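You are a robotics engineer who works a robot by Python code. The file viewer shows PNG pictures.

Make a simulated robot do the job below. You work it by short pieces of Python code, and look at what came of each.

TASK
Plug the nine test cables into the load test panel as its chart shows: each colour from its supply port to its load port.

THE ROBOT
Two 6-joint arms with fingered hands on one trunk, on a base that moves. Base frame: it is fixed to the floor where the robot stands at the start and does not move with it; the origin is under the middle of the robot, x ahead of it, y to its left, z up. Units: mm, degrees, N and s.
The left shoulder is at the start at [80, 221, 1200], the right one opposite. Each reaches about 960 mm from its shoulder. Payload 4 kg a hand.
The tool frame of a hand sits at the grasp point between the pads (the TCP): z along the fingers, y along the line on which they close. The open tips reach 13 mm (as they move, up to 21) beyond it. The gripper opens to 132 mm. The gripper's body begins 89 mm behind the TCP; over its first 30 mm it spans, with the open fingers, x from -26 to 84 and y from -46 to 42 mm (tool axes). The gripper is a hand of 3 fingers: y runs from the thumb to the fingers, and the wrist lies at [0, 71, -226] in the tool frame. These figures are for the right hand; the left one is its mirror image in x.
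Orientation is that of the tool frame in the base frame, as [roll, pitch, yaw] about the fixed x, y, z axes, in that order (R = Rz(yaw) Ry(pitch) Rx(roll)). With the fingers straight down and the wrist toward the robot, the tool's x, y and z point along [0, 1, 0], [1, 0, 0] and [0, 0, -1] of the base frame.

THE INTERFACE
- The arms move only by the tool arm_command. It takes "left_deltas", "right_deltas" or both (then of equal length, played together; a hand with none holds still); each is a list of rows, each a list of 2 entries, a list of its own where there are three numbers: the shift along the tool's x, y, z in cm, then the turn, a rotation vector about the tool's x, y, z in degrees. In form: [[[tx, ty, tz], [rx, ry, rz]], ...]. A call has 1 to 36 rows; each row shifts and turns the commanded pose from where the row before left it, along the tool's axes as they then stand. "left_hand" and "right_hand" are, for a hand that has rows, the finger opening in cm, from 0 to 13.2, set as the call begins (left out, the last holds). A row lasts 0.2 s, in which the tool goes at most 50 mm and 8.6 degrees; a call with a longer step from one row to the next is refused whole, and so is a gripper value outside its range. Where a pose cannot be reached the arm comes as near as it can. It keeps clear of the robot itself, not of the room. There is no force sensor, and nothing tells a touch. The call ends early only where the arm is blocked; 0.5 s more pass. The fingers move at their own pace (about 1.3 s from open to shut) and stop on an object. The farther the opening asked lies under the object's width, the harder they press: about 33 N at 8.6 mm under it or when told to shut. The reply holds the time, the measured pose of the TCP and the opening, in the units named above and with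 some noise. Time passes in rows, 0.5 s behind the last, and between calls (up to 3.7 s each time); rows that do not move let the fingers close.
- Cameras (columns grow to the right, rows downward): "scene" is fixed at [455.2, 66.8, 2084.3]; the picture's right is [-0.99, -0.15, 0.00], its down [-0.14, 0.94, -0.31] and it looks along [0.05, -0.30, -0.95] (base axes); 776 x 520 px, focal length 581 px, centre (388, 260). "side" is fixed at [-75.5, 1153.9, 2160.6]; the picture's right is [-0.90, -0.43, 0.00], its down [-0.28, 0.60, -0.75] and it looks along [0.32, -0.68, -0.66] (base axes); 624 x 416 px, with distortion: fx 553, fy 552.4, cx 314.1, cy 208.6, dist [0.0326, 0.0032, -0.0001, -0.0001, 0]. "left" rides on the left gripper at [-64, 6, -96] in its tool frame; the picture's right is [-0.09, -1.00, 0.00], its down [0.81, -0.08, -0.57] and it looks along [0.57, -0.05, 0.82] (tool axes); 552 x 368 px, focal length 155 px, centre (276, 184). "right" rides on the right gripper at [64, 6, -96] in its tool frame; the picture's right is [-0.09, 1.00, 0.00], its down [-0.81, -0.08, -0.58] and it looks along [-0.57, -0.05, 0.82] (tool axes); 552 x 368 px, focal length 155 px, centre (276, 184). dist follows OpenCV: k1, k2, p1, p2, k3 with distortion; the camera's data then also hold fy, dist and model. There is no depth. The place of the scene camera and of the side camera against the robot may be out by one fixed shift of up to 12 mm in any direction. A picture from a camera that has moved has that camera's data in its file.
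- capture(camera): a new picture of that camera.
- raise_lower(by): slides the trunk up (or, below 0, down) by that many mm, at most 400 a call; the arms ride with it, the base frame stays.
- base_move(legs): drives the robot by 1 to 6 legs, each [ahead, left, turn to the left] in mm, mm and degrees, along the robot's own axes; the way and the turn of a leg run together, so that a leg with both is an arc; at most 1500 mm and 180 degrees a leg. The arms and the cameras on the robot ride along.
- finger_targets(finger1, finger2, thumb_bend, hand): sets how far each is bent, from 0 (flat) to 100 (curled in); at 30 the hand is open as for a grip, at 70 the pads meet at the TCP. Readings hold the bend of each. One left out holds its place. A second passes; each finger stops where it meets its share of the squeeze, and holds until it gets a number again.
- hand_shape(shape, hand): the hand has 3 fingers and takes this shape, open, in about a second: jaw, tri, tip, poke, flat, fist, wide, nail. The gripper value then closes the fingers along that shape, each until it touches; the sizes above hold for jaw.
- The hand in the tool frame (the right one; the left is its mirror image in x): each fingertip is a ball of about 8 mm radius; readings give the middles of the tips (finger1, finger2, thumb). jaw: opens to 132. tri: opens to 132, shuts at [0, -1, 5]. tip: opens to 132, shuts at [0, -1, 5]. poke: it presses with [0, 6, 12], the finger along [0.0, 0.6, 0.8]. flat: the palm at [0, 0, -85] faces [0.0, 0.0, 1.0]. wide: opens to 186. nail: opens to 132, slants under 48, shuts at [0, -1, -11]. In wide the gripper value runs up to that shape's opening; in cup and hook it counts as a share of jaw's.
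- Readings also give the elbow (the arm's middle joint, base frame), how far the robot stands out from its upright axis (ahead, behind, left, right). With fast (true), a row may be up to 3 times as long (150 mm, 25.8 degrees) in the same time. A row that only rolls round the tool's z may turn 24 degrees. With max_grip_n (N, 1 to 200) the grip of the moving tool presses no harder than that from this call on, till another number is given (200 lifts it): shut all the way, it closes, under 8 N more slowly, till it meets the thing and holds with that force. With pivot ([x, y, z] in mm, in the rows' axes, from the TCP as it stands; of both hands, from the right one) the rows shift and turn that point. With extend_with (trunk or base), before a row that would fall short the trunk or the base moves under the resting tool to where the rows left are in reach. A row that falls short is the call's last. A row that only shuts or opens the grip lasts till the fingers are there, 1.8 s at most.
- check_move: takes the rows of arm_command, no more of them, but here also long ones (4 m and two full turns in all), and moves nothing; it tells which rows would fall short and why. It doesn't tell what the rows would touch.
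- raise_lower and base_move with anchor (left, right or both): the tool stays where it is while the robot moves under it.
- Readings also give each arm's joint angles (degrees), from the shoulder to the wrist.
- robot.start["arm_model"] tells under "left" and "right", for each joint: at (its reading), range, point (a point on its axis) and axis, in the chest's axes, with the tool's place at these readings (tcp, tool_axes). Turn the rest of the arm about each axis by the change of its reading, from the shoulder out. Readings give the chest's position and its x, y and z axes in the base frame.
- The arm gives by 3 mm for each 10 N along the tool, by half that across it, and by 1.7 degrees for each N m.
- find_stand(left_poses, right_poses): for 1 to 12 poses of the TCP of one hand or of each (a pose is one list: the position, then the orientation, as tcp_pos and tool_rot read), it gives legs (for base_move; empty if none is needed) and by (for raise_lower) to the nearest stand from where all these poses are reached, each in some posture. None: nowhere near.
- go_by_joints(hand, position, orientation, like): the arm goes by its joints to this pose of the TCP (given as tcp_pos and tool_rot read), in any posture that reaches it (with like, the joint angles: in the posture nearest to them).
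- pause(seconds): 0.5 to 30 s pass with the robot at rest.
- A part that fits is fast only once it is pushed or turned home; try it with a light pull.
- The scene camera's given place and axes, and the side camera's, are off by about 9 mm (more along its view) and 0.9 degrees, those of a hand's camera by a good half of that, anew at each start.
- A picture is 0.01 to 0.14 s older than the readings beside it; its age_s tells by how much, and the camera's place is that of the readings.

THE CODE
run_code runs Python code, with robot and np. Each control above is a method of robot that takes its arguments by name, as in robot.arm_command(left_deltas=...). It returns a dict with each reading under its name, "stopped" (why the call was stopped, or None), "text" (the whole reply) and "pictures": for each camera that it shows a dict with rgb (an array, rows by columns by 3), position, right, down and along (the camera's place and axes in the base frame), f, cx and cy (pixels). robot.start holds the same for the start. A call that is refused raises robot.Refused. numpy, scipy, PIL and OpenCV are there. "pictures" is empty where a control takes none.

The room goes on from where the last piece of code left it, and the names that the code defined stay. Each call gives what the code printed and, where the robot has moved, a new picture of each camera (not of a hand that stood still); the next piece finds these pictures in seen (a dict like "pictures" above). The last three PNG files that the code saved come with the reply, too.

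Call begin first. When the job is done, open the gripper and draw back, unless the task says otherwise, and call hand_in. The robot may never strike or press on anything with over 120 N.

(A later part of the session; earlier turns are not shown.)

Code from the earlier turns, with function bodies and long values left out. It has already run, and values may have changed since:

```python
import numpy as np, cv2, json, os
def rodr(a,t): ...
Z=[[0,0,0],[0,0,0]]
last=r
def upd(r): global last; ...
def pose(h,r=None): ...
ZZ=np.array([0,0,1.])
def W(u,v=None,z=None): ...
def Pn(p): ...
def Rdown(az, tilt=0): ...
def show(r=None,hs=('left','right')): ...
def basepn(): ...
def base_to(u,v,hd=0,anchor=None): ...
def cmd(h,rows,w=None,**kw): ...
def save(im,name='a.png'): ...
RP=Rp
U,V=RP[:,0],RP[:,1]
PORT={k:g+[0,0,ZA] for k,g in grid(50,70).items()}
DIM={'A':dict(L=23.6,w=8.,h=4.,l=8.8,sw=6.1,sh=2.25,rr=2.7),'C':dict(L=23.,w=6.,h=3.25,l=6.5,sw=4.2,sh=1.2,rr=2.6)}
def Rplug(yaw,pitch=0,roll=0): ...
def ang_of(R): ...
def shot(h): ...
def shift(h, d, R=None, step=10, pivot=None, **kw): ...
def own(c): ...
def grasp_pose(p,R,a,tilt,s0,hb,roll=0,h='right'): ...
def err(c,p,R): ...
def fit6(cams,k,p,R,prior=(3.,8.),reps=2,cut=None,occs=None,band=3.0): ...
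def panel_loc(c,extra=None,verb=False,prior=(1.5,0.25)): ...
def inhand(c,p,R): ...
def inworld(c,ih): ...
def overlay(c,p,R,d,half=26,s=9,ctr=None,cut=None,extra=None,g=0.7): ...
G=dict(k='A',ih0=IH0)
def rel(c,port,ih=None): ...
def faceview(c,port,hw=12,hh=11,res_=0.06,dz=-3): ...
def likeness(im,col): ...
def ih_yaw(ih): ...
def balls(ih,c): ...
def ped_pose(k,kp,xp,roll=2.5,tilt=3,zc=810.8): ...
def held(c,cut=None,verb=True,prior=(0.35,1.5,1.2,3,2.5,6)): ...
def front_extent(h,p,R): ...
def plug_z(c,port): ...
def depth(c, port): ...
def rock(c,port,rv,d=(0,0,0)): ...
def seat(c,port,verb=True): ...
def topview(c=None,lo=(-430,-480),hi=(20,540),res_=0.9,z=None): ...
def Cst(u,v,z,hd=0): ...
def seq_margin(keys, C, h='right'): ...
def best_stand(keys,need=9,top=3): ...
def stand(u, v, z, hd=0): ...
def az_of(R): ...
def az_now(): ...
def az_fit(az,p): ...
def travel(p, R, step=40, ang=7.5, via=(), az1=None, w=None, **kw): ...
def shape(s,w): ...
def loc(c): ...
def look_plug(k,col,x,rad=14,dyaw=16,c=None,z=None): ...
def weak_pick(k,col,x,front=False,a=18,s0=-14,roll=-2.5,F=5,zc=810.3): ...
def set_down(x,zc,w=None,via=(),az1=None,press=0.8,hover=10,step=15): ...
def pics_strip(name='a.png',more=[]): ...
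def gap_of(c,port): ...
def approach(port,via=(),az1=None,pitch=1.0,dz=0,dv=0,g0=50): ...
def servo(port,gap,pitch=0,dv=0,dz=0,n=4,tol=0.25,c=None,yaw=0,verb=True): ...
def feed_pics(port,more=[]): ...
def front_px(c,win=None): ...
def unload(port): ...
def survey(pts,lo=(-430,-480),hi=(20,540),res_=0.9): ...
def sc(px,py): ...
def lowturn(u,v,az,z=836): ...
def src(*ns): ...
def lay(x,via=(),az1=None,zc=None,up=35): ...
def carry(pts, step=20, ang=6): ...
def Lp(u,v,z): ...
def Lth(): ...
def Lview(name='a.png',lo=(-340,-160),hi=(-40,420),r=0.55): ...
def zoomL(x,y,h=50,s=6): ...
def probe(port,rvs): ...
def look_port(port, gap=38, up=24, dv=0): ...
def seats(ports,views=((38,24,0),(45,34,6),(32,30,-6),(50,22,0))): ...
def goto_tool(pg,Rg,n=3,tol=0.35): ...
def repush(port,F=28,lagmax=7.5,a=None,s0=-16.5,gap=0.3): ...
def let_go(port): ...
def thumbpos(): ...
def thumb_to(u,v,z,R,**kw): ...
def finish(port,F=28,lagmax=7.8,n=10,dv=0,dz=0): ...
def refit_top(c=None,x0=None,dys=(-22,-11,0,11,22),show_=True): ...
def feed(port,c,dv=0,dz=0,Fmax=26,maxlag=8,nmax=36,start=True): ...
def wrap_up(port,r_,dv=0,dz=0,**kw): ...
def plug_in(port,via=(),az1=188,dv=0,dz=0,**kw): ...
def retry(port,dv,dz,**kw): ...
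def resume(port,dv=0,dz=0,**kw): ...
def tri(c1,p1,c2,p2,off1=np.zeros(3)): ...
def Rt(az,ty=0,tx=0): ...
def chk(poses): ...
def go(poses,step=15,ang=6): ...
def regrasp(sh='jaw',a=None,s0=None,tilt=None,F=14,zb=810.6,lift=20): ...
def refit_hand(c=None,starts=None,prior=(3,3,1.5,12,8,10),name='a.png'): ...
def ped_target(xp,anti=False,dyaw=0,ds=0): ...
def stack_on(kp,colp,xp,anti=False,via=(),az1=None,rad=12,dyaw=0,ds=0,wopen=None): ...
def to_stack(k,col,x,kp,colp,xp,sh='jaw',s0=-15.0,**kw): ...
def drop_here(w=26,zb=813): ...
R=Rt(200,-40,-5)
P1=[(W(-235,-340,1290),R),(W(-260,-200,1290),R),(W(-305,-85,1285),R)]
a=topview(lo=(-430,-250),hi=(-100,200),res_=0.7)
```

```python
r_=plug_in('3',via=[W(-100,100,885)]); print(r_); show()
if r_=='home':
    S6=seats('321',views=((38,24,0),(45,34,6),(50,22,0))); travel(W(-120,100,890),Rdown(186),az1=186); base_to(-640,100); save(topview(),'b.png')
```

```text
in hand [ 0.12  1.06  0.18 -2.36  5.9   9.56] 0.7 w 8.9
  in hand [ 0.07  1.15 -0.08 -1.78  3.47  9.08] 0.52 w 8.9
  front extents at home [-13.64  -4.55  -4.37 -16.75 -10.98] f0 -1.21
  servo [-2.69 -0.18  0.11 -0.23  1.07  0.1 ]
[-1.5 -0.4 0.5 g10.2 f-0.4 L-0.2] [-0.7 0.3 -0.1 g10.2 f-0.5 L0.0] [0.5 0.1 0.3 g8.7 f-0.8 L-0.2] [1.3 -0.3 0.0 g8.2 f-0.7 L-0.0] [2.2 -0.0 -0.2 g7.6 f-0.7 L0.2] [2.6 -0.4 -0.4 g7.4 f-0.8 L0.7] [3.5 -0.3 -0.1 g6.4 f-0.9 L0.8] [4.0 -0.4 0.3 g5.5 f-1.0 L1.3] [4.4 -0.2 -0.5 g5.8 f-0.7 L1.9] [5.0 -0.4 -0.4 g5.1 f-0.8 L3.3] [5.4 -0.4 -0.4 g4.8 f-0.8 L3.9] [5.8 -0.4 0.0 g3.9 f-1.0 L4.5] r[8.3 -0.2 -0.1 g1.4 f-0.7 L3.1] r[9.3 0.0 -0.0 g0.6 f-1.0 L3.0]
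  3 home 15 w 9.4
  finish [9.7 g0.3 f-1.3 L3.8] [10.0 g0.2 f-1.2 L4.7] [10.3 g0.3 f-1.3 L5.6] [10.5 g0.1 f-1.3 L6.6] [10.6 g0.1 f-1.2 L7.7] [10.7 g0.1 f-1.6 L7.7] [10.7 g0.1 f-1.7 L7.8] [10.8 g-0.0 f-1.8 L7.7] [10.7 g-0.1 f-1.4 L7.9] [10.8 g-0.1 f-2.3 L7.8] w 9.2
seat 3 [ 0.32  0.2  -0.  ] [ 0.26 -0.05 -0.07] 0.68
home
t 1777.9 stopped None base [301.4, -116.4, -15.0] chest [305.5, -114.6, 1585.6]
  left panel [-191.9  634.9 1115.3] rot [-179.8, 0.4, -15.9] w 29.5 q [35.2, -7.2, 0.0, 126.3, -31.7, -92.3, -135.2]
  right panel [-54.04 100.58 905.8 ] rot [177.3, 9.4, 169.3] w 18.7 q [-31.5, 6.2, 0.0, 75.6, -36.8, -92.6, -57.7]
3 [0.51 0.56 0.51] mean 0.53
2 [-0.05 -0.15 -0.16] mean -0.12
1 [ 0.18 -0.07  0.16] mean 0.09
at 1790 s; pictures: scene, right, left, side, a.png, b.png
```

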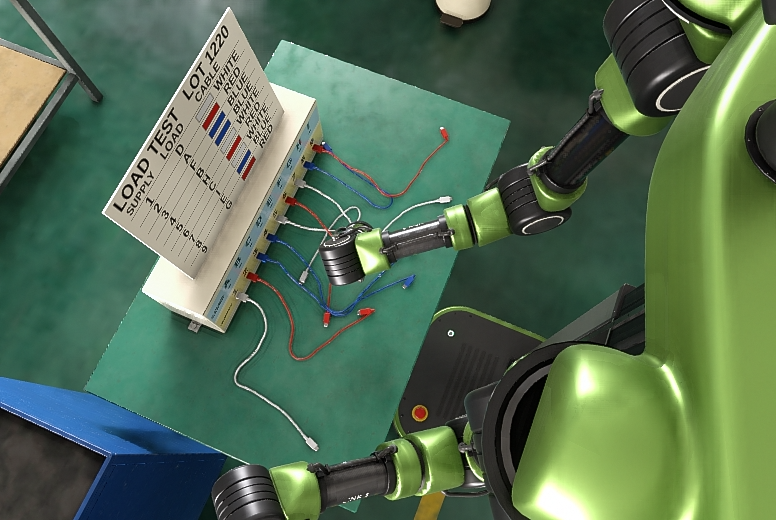

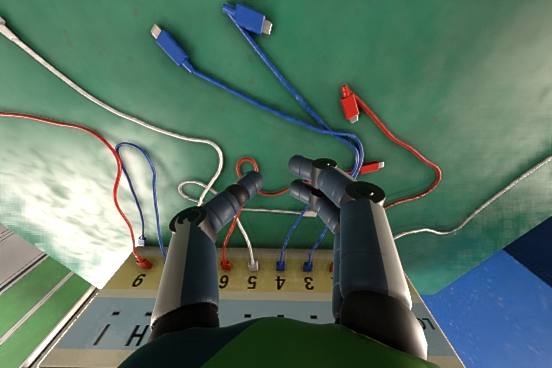

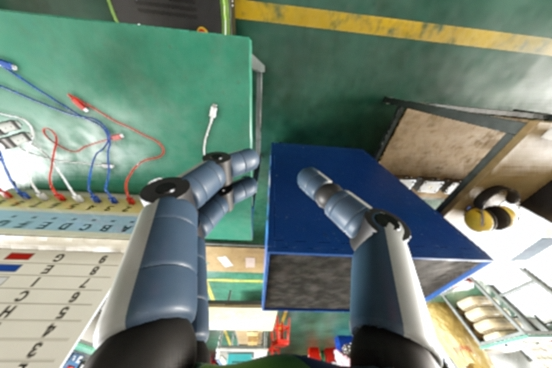

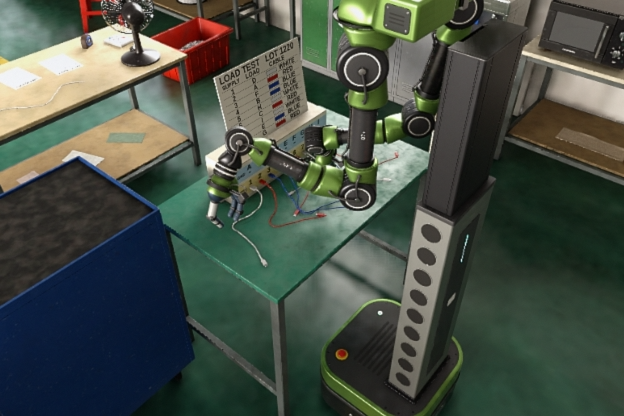

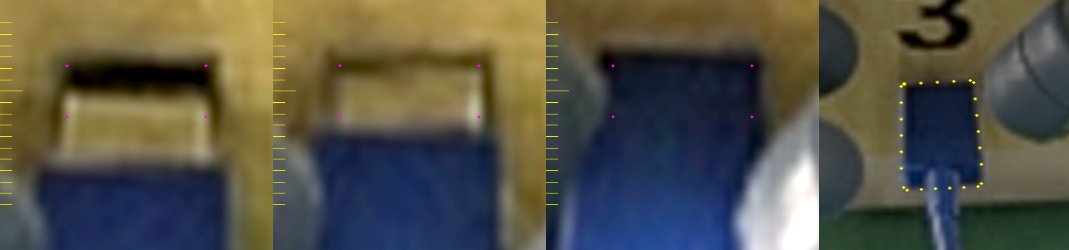

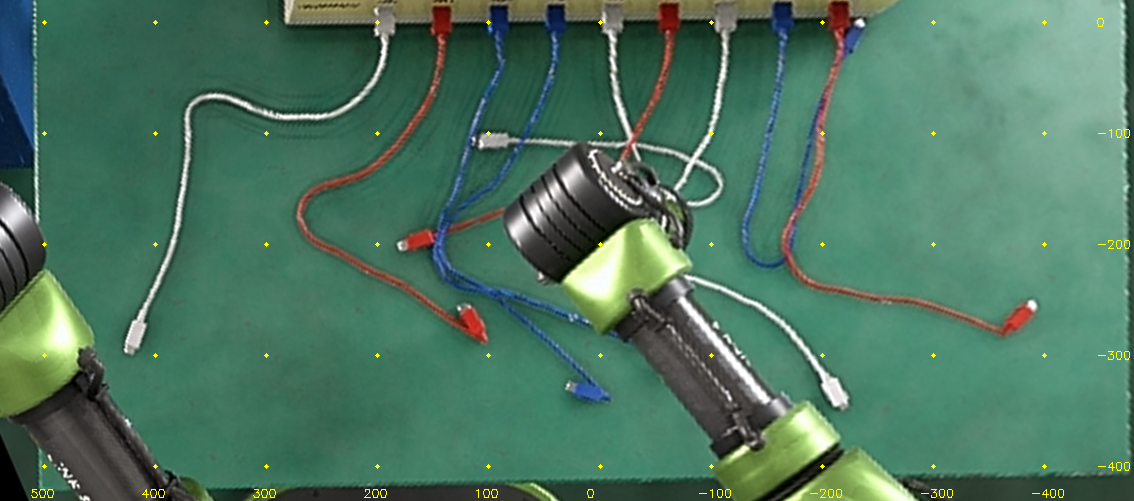

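```python
base_to(-610,0); shape('nail',32)
travel(W(-335,-205,838),Rdown(50),via=[(W(-300,-150,860),180),(W(-320,-190,836),160)],az1=50); c=shot('right')
c,x_w2,s_,e=look_plug('C','w',np.array([-350.,-221,213]),c=c); print(x_w2,s_,e)
ok=weak_pick('C','w',x_w2)
if ok:
    x_w2=lay(np.array([-388.,-130,195]),via=[(W(-370,-160,816),35)])
    travel(W(-215,-150,850),Rdown(20),az1=20); c=shot('right'); save(topview(c,lo=(-420,-330),hi=(-60,60),res_=0.5),'a.png')
```

```text
[-349.99 -218.39  211.92] 1.2705319 0.5614609562939554
pick [-350.3  -218.75  213.38] sc 1.28 z 0.4 [-0.03  0.36  0.69] w 5.5 6.3 fit [ 0.2  -0.05  0.42 -0.89 -0.41  3.84] 0.75
laid [-389.03 -130.49  196.86] 1.27 0.5
at 1816 s; pictures: scene, right, left, side, a.png
```

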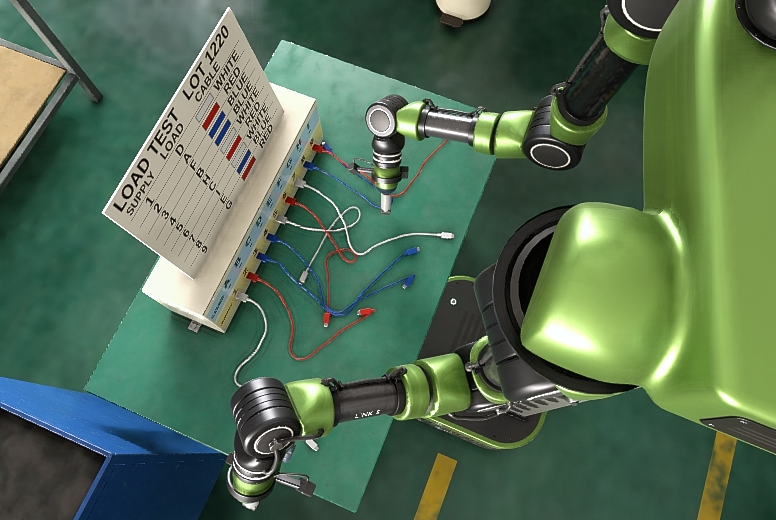

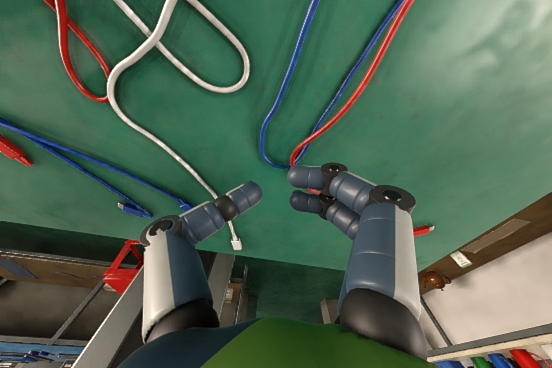

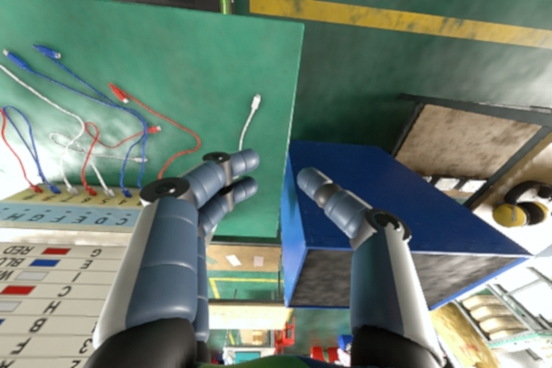

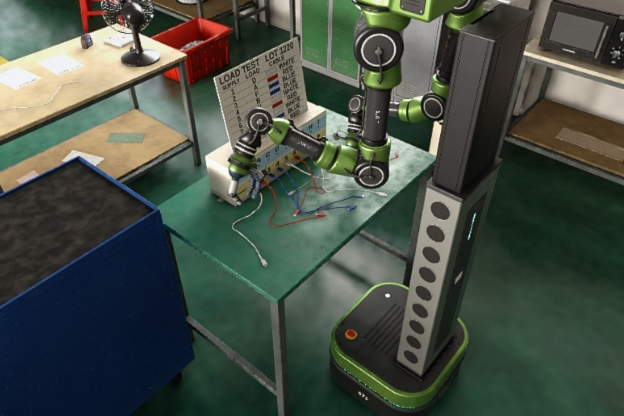

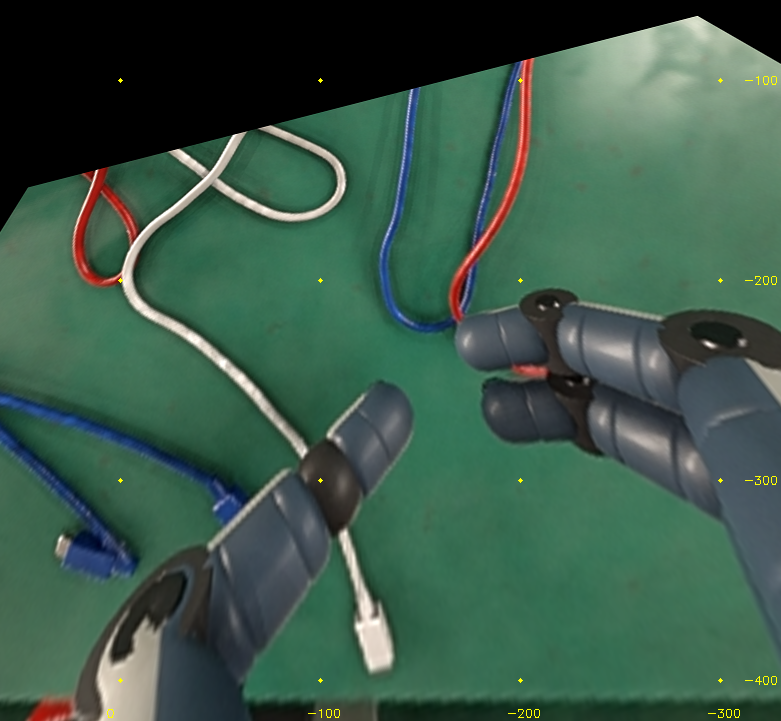

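```python
def drag(pts,az=20,w=90,z=809.5,roll=-12,back=5):
    shape('jaw',w); R=Rdown(az)@rodr([1,0,0],np.radians(roll))
    p0=pose('right')[0]; zt=max(thumbpos()[2],845)
    thumb_to(*pts[0],zt,R); thumb_to(*pts[0],816,R,step=10); shift('right',ZZ*(z-816),step=4); print('thumb',thumbpos())
    for a,b in zip(pts[:-1],pts[1:]): shift('right',RP@np.r_[np.array(b,float)-a,0.],step=7)
    print('thumb',thumbpos()); d=np.array(pts[-2],float)-pts[-1]; shift('right',RP@np.r_[d/np.linalg.norm(d)*back,0.]); shift('right',ZZ*45,step=15)
drag([(-196,-150),(-255,-156),(-345,-195)])
c=shot('right'); save(topview(c,lo=(-420,-420),hi=(-140,0),res_=0.5),'a.png'); save(topview(),'b.png')
```

```text
thumb [-194.3  -148.95  809.56]
thumb [-339.54 -195.    809.79]
at 1830 s; pictures: scene, right, side, a.png, b.png
```

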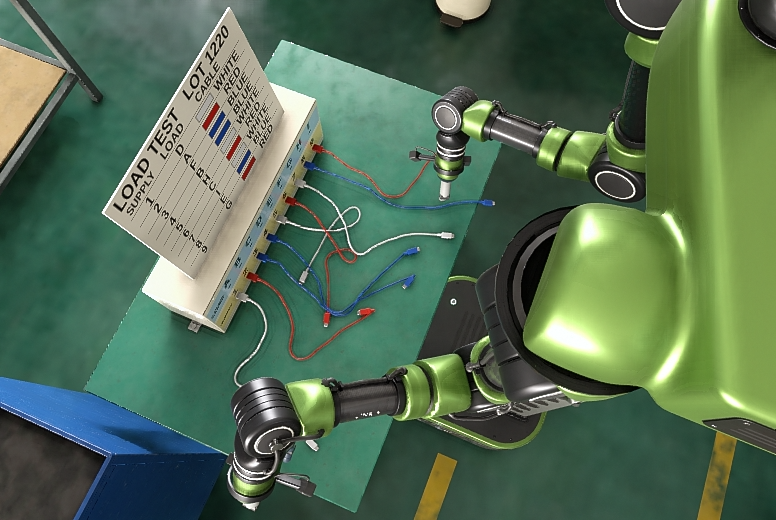

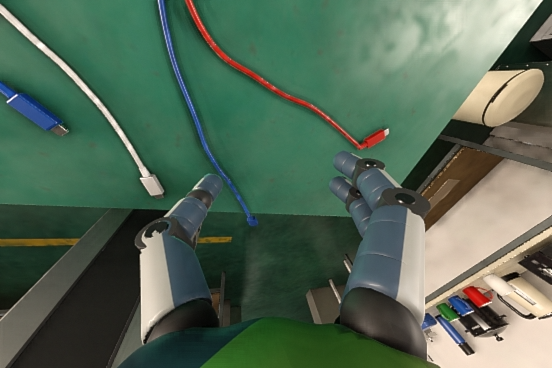

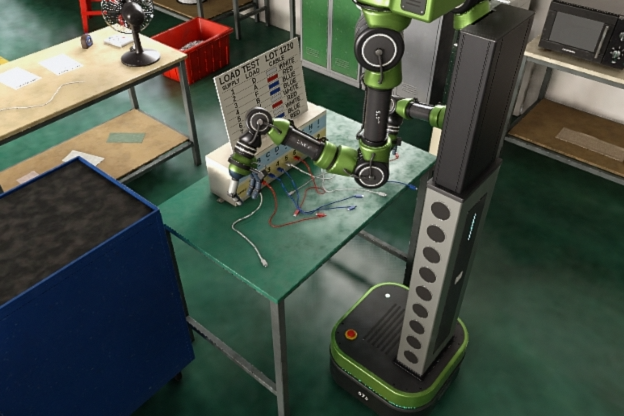

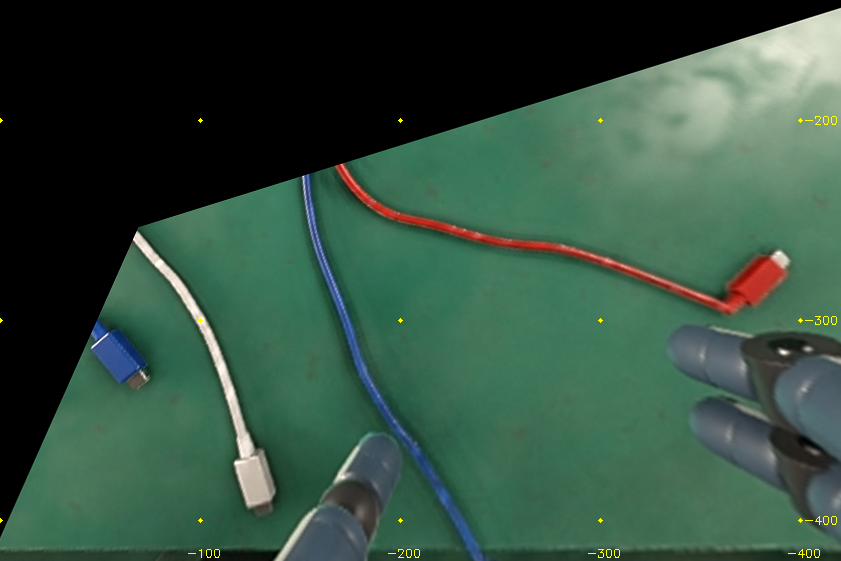

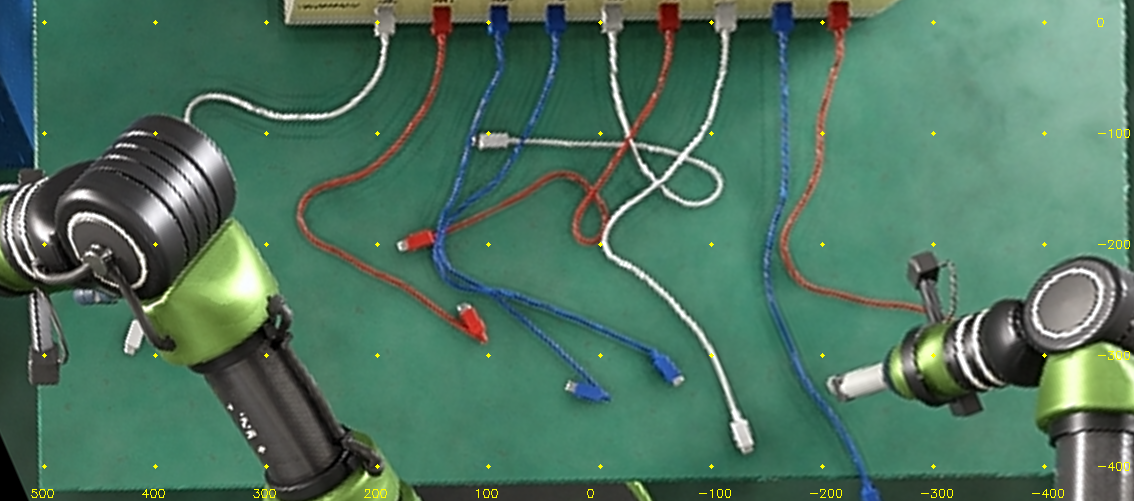

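```python
drag([(-146,-88),(-200,-115),(-245,-122)],az=25)
c=shot('right'); save(topview(c,lo=(-330,-250),hi=(-60,120),res_=0.5),'a.png'); save(topview(),'b.png')
```

```text
thumb [-144.01  -87.97  810.12]
thumb [-244.56 -123.26  810.55]
at 1841 s; pictures: scene, right, side, a.png, b.png
```

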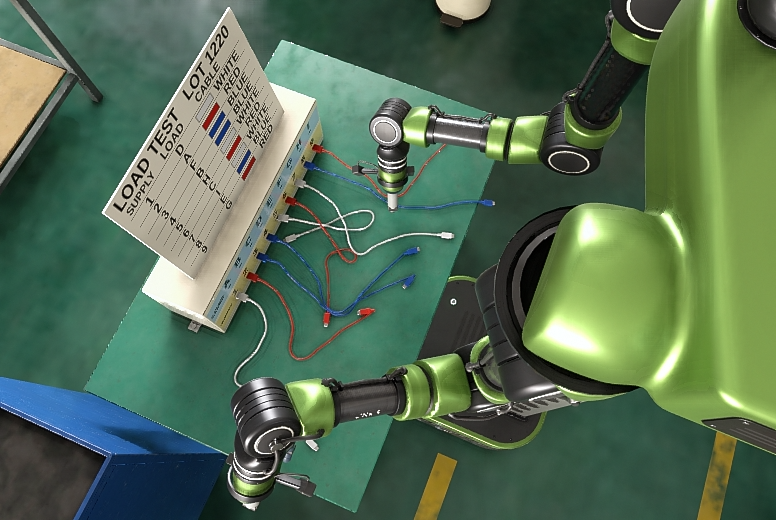

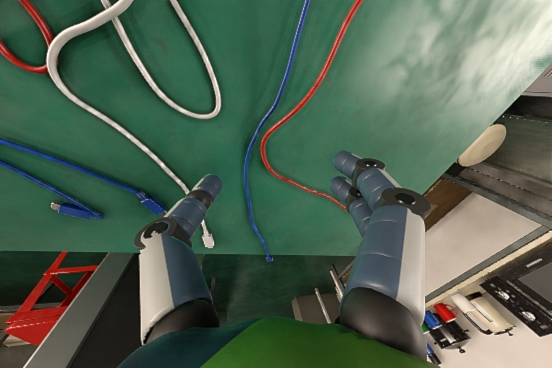

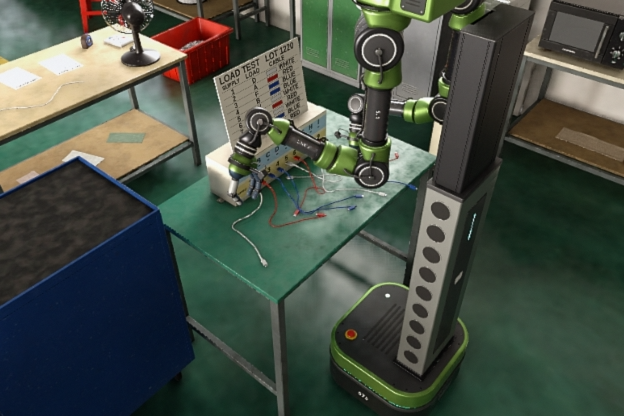

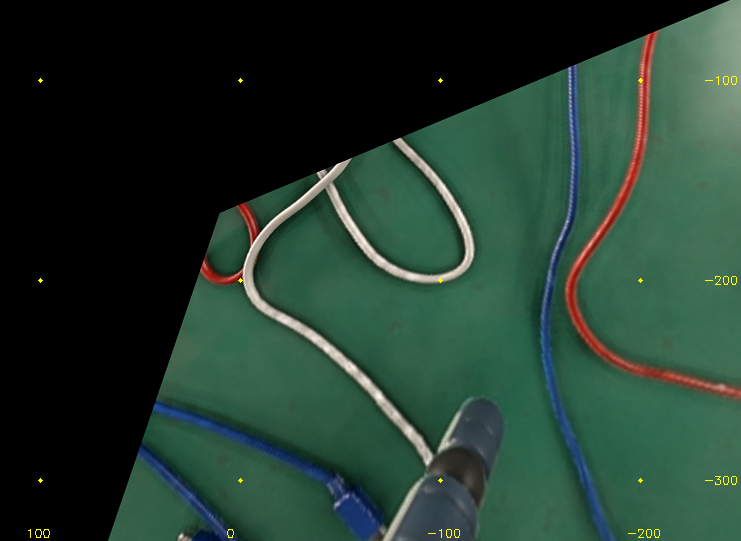

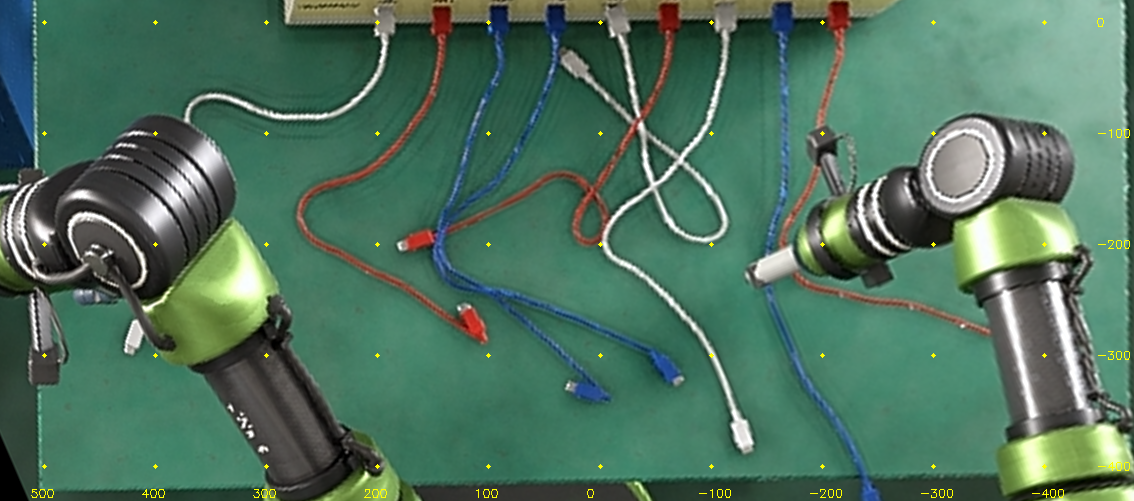

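```python
shape('jaw',22); travel(W(-200,-60,880),Rdown(186),via=[(W(-260,-110,836),40),(W(-260,-110,836),170)],az1=186); base_to(-560,60)
c=look_port('5',50,26); ps,Rs=seat(c,'5'); save(np.hstack([cv2.resize(faceview(c,'5'),(546,500)),overlay(c,ps,Rs,DIM['A'],half=25,s=10,cut=0.3)]),'a.png')
```

```text
seat 5 [-0.35 -0.13 -0.03] [-0.11 -0.13  0.12] 0.96
at 1852 s; pictures: scene, right, left, side, a.png
```

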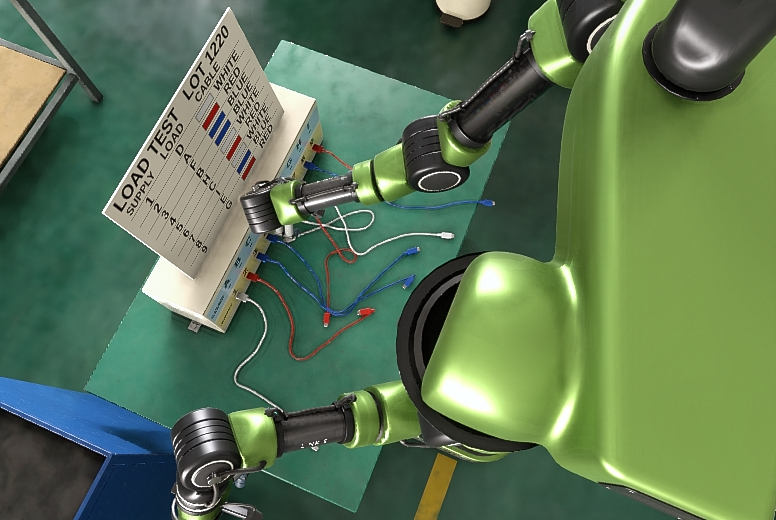

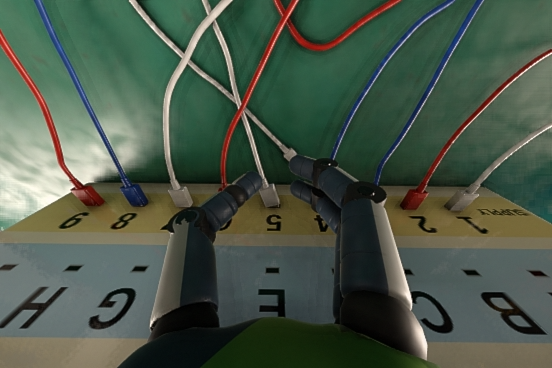

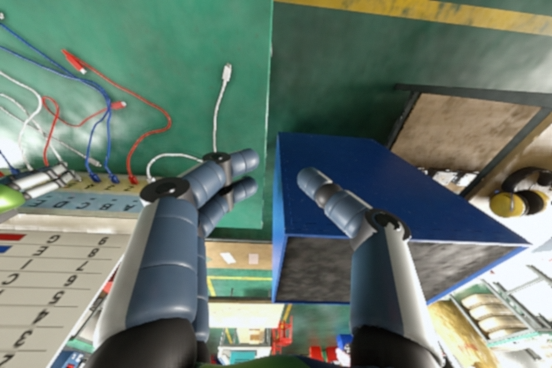

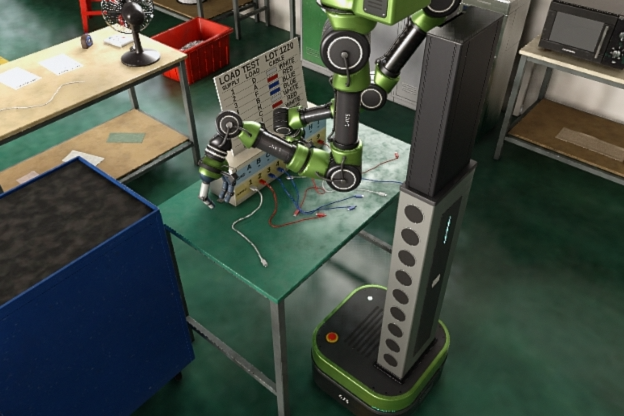

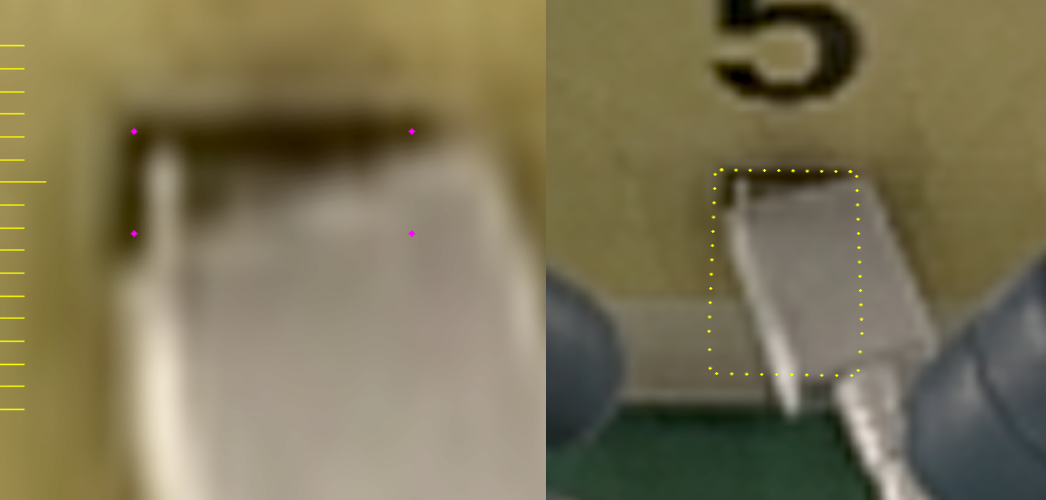

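```python
c2=look_port('5',44,36,8); c3=look_port('5',40,30,-10); best=[]
for g in(1.5,3):
    for yw in(12,20):
        for dv in(0,-1.5):
            p,R,x,e=fit6([c,c2,c3],'A',W(PORT['5']+[-g,dv,0]),Rplug(yw),prior=(3,2,1,6,6,8),occs=[own(q) for q in(c,c2,c3)],cut=g,reps=2); best.append((e,p,R))
best.sort(key=lambda t:t[0])
for e,p,R in best[:4]: print(round(e,2),Pn(p)-PORT['5'],ang_of(R))
e,p5,R5=best[0]; save(np.hstack([overlay(q,p5,R5,DIM['A'],half=25,s=7,cut=2) for q in(c,c2,c3)]),'a.png')
```

```text
0.78 [-3.4  -1.6   0.55] [16.48  6.48 -0.17]
0.78 [-3.37 -1.58  0.45] [16.55  6.42 -0.61]
0.78 [-3.77 -1.53  1.05] [16.61  6.69  0.56]
0.78 [-3.37 -1.6   0.56] [16.48  6.65  0.43]
at 1855 s; pictures: scene, right, side, a.png
```

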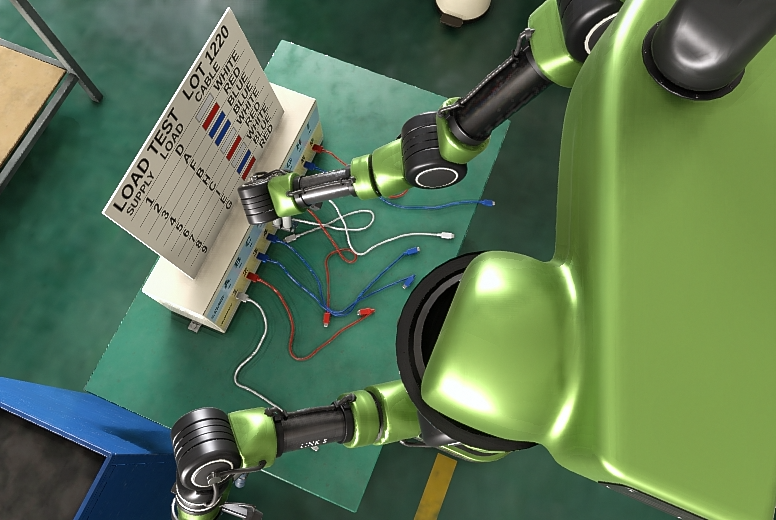

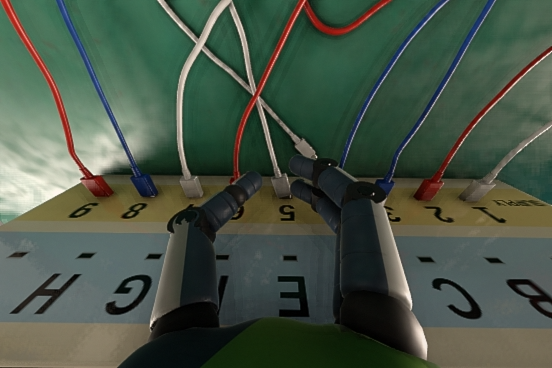

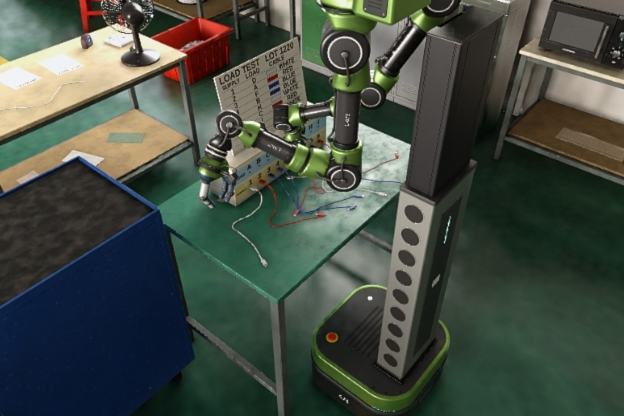

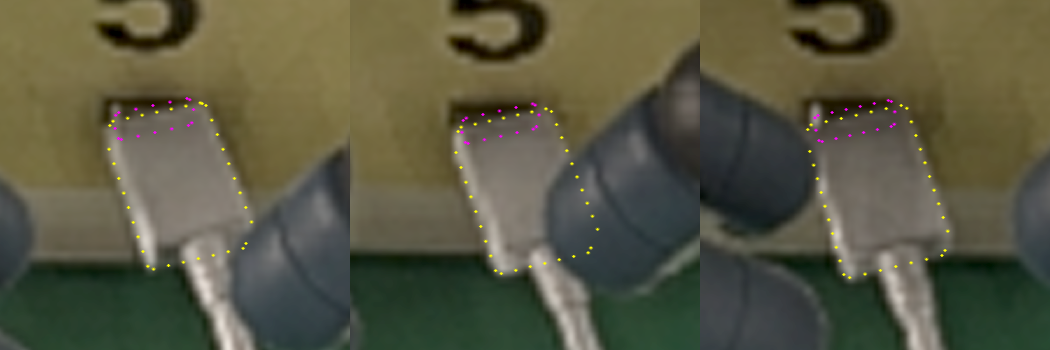

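```python
pg,Rg=grasp_pose(p5,R5,8,2,-16.5,0,0); print(front_extent('right',pg,Rg), az_of(Rg))
travel(pg+ZZ*26-U*10,Rg,az1=az_of(Rg)%360,step=25); shape('jaw',24); c=goto_tool(pg+ZZ*12-U*2,Rg,1); c=goto_tool(pg,Rg); print(err(c,pg,Rg))
cmd('right',[Z,Z],w=0,max_grip_n=8); cmd('right',[Z,Z],max_grip_n=22); c=panel_loc(shot('right'))
G.clear(); G.update(k='A',col='w',ih=inhand(c,p5,R5),pitch=0,front=False); G['fit']=G['ih0']=G['ih']; G['flast']=-0.4; print('w',last['right_grip_width'],rel(c,'5'))
pics=[overlay(c,*inworld(c,G['ih']),DIM['A'],half=25,s=6,cut=3)]
for i in range(4):
    r_=rel(c,'5'); f=1/(4-i); 
    rock(c,'5',(0,r_[4]*f,-r_[3]*f),(0,-0.3*(r_[1]+0),-0.3*r_[2])); cmd('right',[Z]); c=panel_loc(shot('right')); print(rel(c,'5'))
    if i in(1,3): pics.append(overlay(c,*inworld(c,G['ih']),DIM['A'],half=25,s=6,cut=3))
save(np.hstack(pics+[cv2.resize(faceview(c,'5'),(327,300))]),'a.png'); G['c']=c
```

```text
[  2.61 -20.71 -13.21  -6.75 -13.12] -155.4288775067029
[-0.21 -0.01 -0.33  0.01 -0.06  0.  ]
w 7.7 [ 4.79  0.82  1.52 16.48  6.48 -0.17]
[ 4.84  0.33  1.32 12.26  4.87  0.16]
[ 4.92 -0.03  0.64  8.2   3.4   0.34]
[ 4.91 -0.48  0.6   4.    1.48  0.6 ]
[ 4.79 -0.7   0.37  0.17  0.34  0.7 ]
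at 1865 s; pictures: scene, right, side, a.png
```

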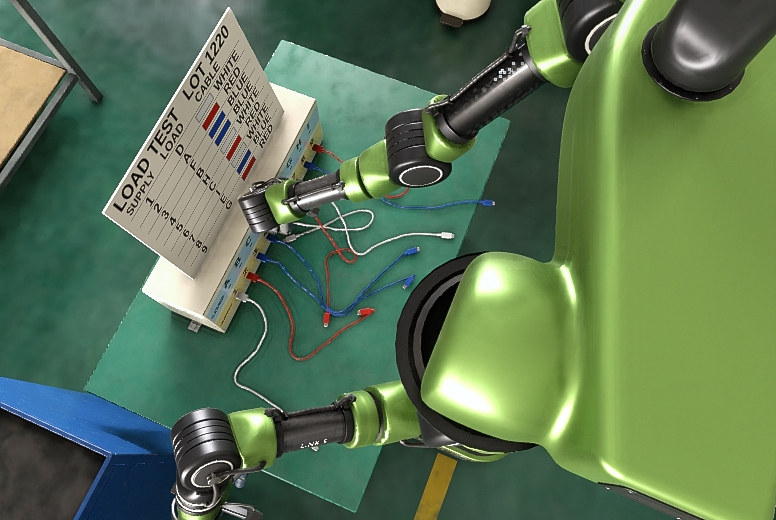

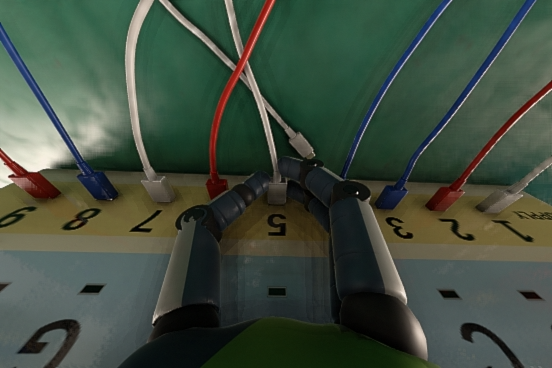

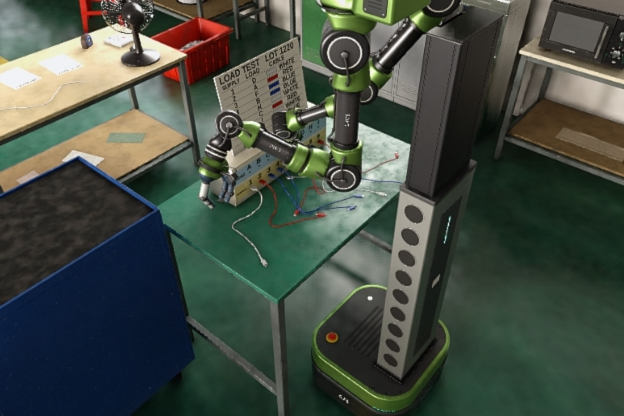

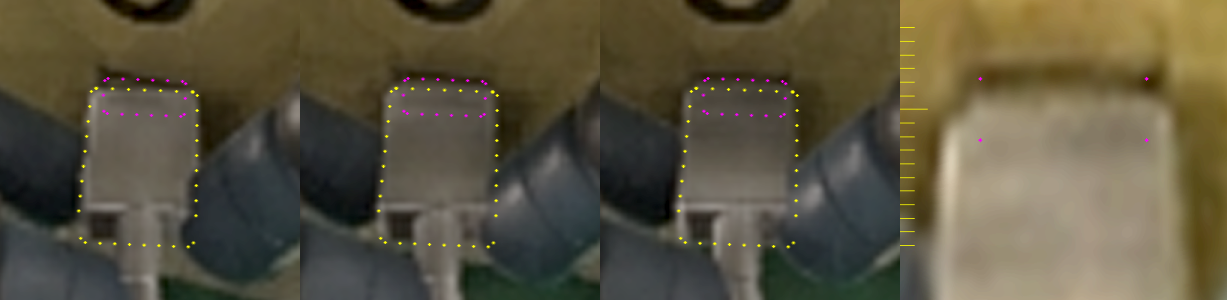

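```python
c=G['c']; G['f0']=-0.3; G['flast']=-0.3; G['ucmd']=rel(c,'5')[0]; G['fp']=[c]; G['firm']=True; G['gaps']=[]; cmd('right',[Z],max_grip_n=26)
print(resume('5',-0.3,0.1)); S7=seats('45678',views=((38,24,0),(45,34,6),(50,22,0)))
```

```text
[4.9 -0.5 -0.2 g2.7 f1.2 L0.9] [5.0 -0.6 -0.0 g2.4 f1.3 L1.8] [5.2 -0.6 0.0 g2.2 f1.2 L2.6] [5.3 -0.6 -0.0 g2.3 f1.0 L3.5] [5.6 -0.8 -0.4 g2.3 f1.1 L4.2] r[6.5 -0.6 -0.3 g1.6 f0.7 L4.3] r[7.0 -0.6 -0.2 g2.0 f-0.2 L4.8] r[8.3 -0.7 0.5 g0.5 f-0.3 L4.4] r[8.7 -0.6 -0.2 g-0.0 f0.2 L5.1]
  5 home 9 w 8.4
  finish [9.0 g0.7 f-0.6 L6.0] [9.1 g1.2 f-1.4 L7.1] [9.4 g0.0 f-0.5 L7.5] [9.4 g0.5 f-0.5 L7.8] [9.4 g0.5 f-0.8 L7.8] [9.6 g-0.2 f-0.4 L7.6] [9.5 g0.9 f-1.6 L7.9] [9.6 g-0.4 f-0.4 L7.8] [9.3 g0.6 f-1.1 L8.1] [9.6 g-0.6 f-0.2 L7.8] w 8.3
seat 5 [-0.06  0.02 -0.03] [-0.78 -0.22  0.19] 0.75
home
4 [0.48 0.44 0.49] mean 0.47
5 [0.96 0.79 1.17] mean 0.97
6 [0.23 0.34 0.27] mean 0.28
7 [-0.42 -0.63 -0.32] mean -0.46
8 [-0.75 -1.69 -1.7 ] mean -1.38
at 1897 s; pictures: scene, right, side, a.png
```

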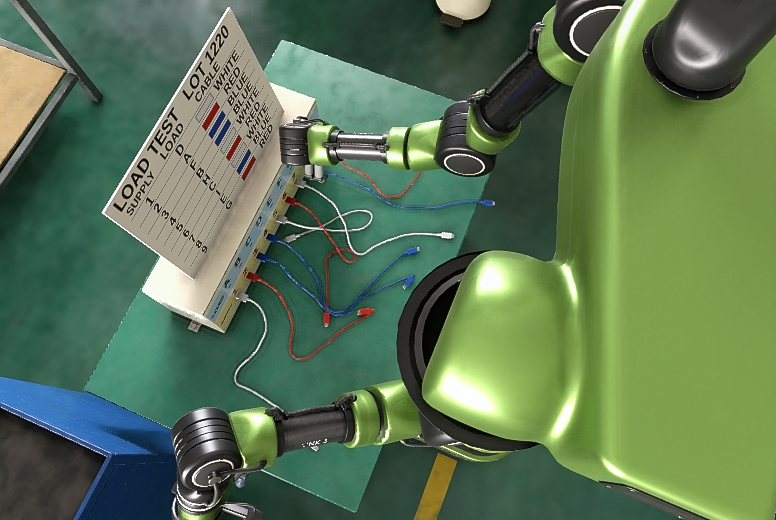

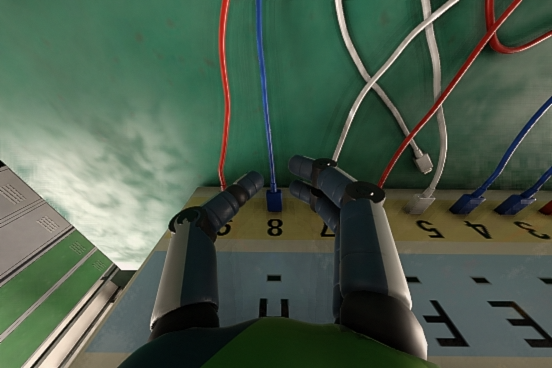

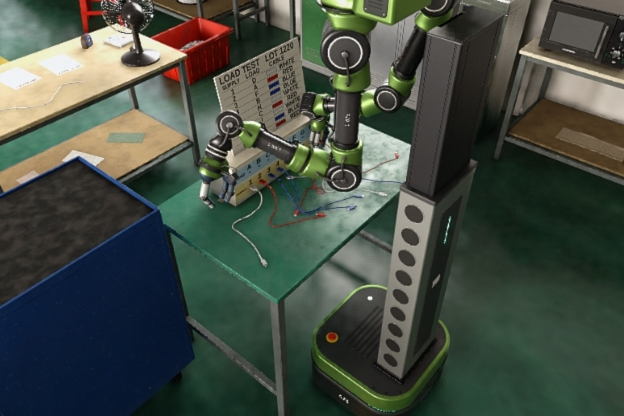

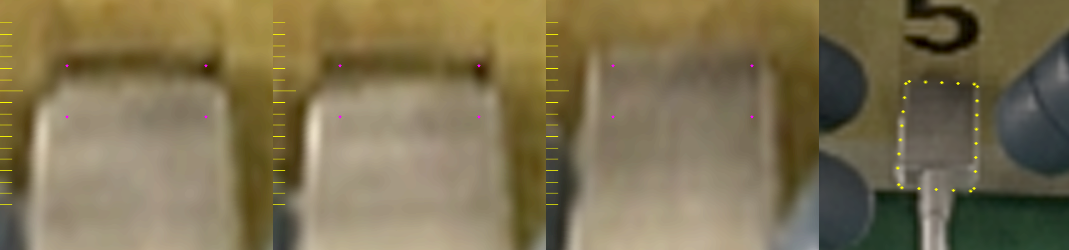

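```python
shift('right',-U*70+ZZ*10,step=25); base_to(-600,60); shape('nail',44); print(last['right_fingertips'])
Rh=Rdown(-50)@rodr([1,0,0],np.radians(-10))
travel(W(-250,-110,836),Rdown(-50),via=[(W(-250,-110,860),180),(W(-250,-110,836),165)],az1=-50)
thumb_to(-172,-85,835,Rh); c=shot('right'); save(topview(c,lo=(-280,-220),hi=(-100,20),res_=0.4),'a.png'); print(thumbpos(),[Pn(pose('right')[0]+pose('right')[1]@np.array(t)) for t in last['right_fingertips']])
```

```text
[[13.0, 29.8, -10.9], [-11.7, 28.9, -10.9], [0.2, -30.5, -11.6]]
[-172.61  -85.91  832.56] [array([-209.96, -133.9 ,  842.72]), array([-226.32, -114.61,  842.41]), array([-172.61,  -85.91,  832.56])]
at 1914 s; pictures: scene, right, left, side, a.png
```

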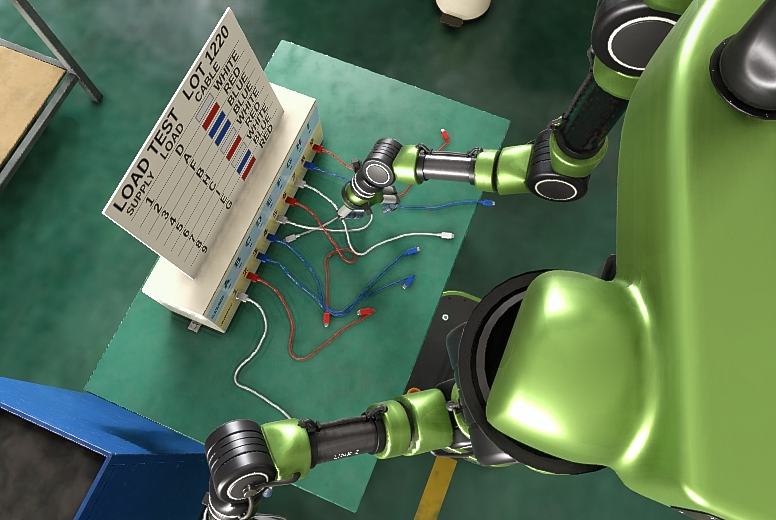

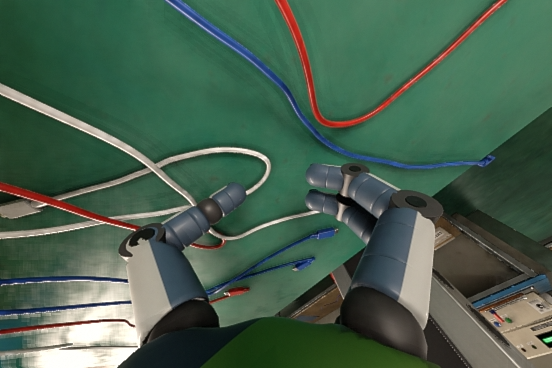

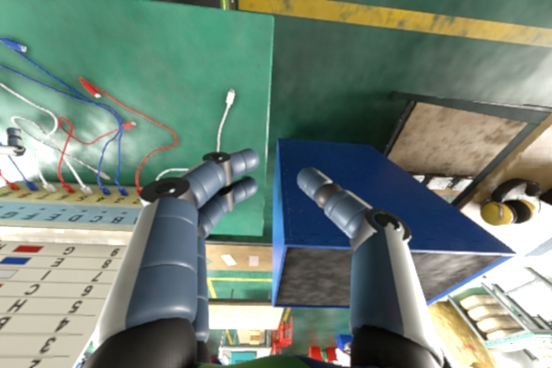

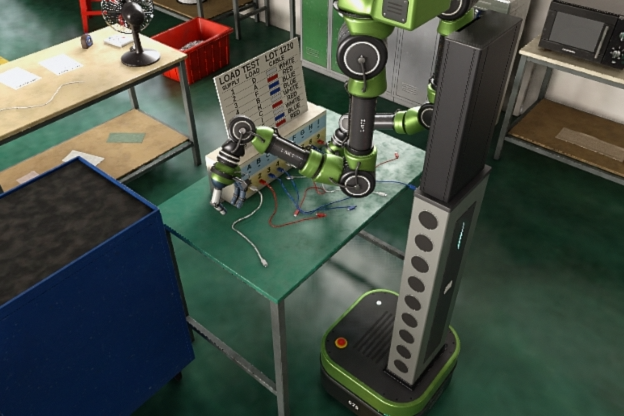

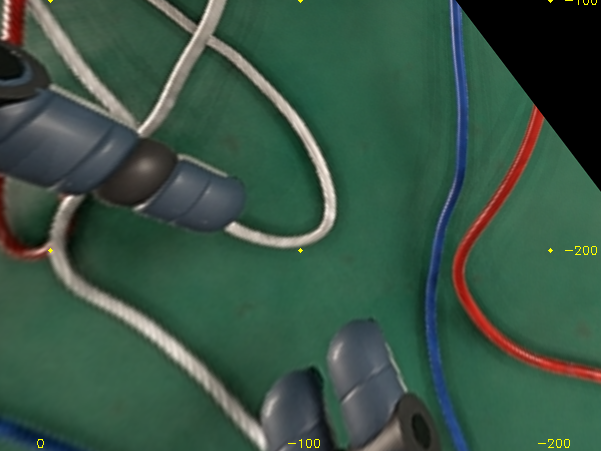

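```python
thumb_to(-174,-88,815,Rh,step=8); print(thumbpos())
for i in range(4):
    shift('right',ZZ*-1.4); print(thumbpos())
ims=[]
def peek(): 
    c=shot('right'); ims.append(np.hstack([c['rgb'][60:300,0:360][::-1,::-1],topview(lo=(-300,-200),hi=(0,100),res_=1.25)[:240]]))
shift('right',RP@np.array([-24,-20,0.3]),step=5); peek(); shift('right',RP@np.array([-26,-12,0.]),step=5); peek(); print(thumbpos())
save(cv2.resize(np.vstack(ims),None,fx=2,fy=2,interpolation=cv2.INTER_CUBIC),'a.png')
```

```text
[-173.41  -87.1   814.16]
[-174.61  -86.49  813.46]
[-174.33  -87.55  811.06]
[-174.54  -88.33  810.06]
[-174.52  -87.28  810.22]
[-219.02 -114.67  809.49]
at 1922 s; pictures: scene, right, side, a.png
```

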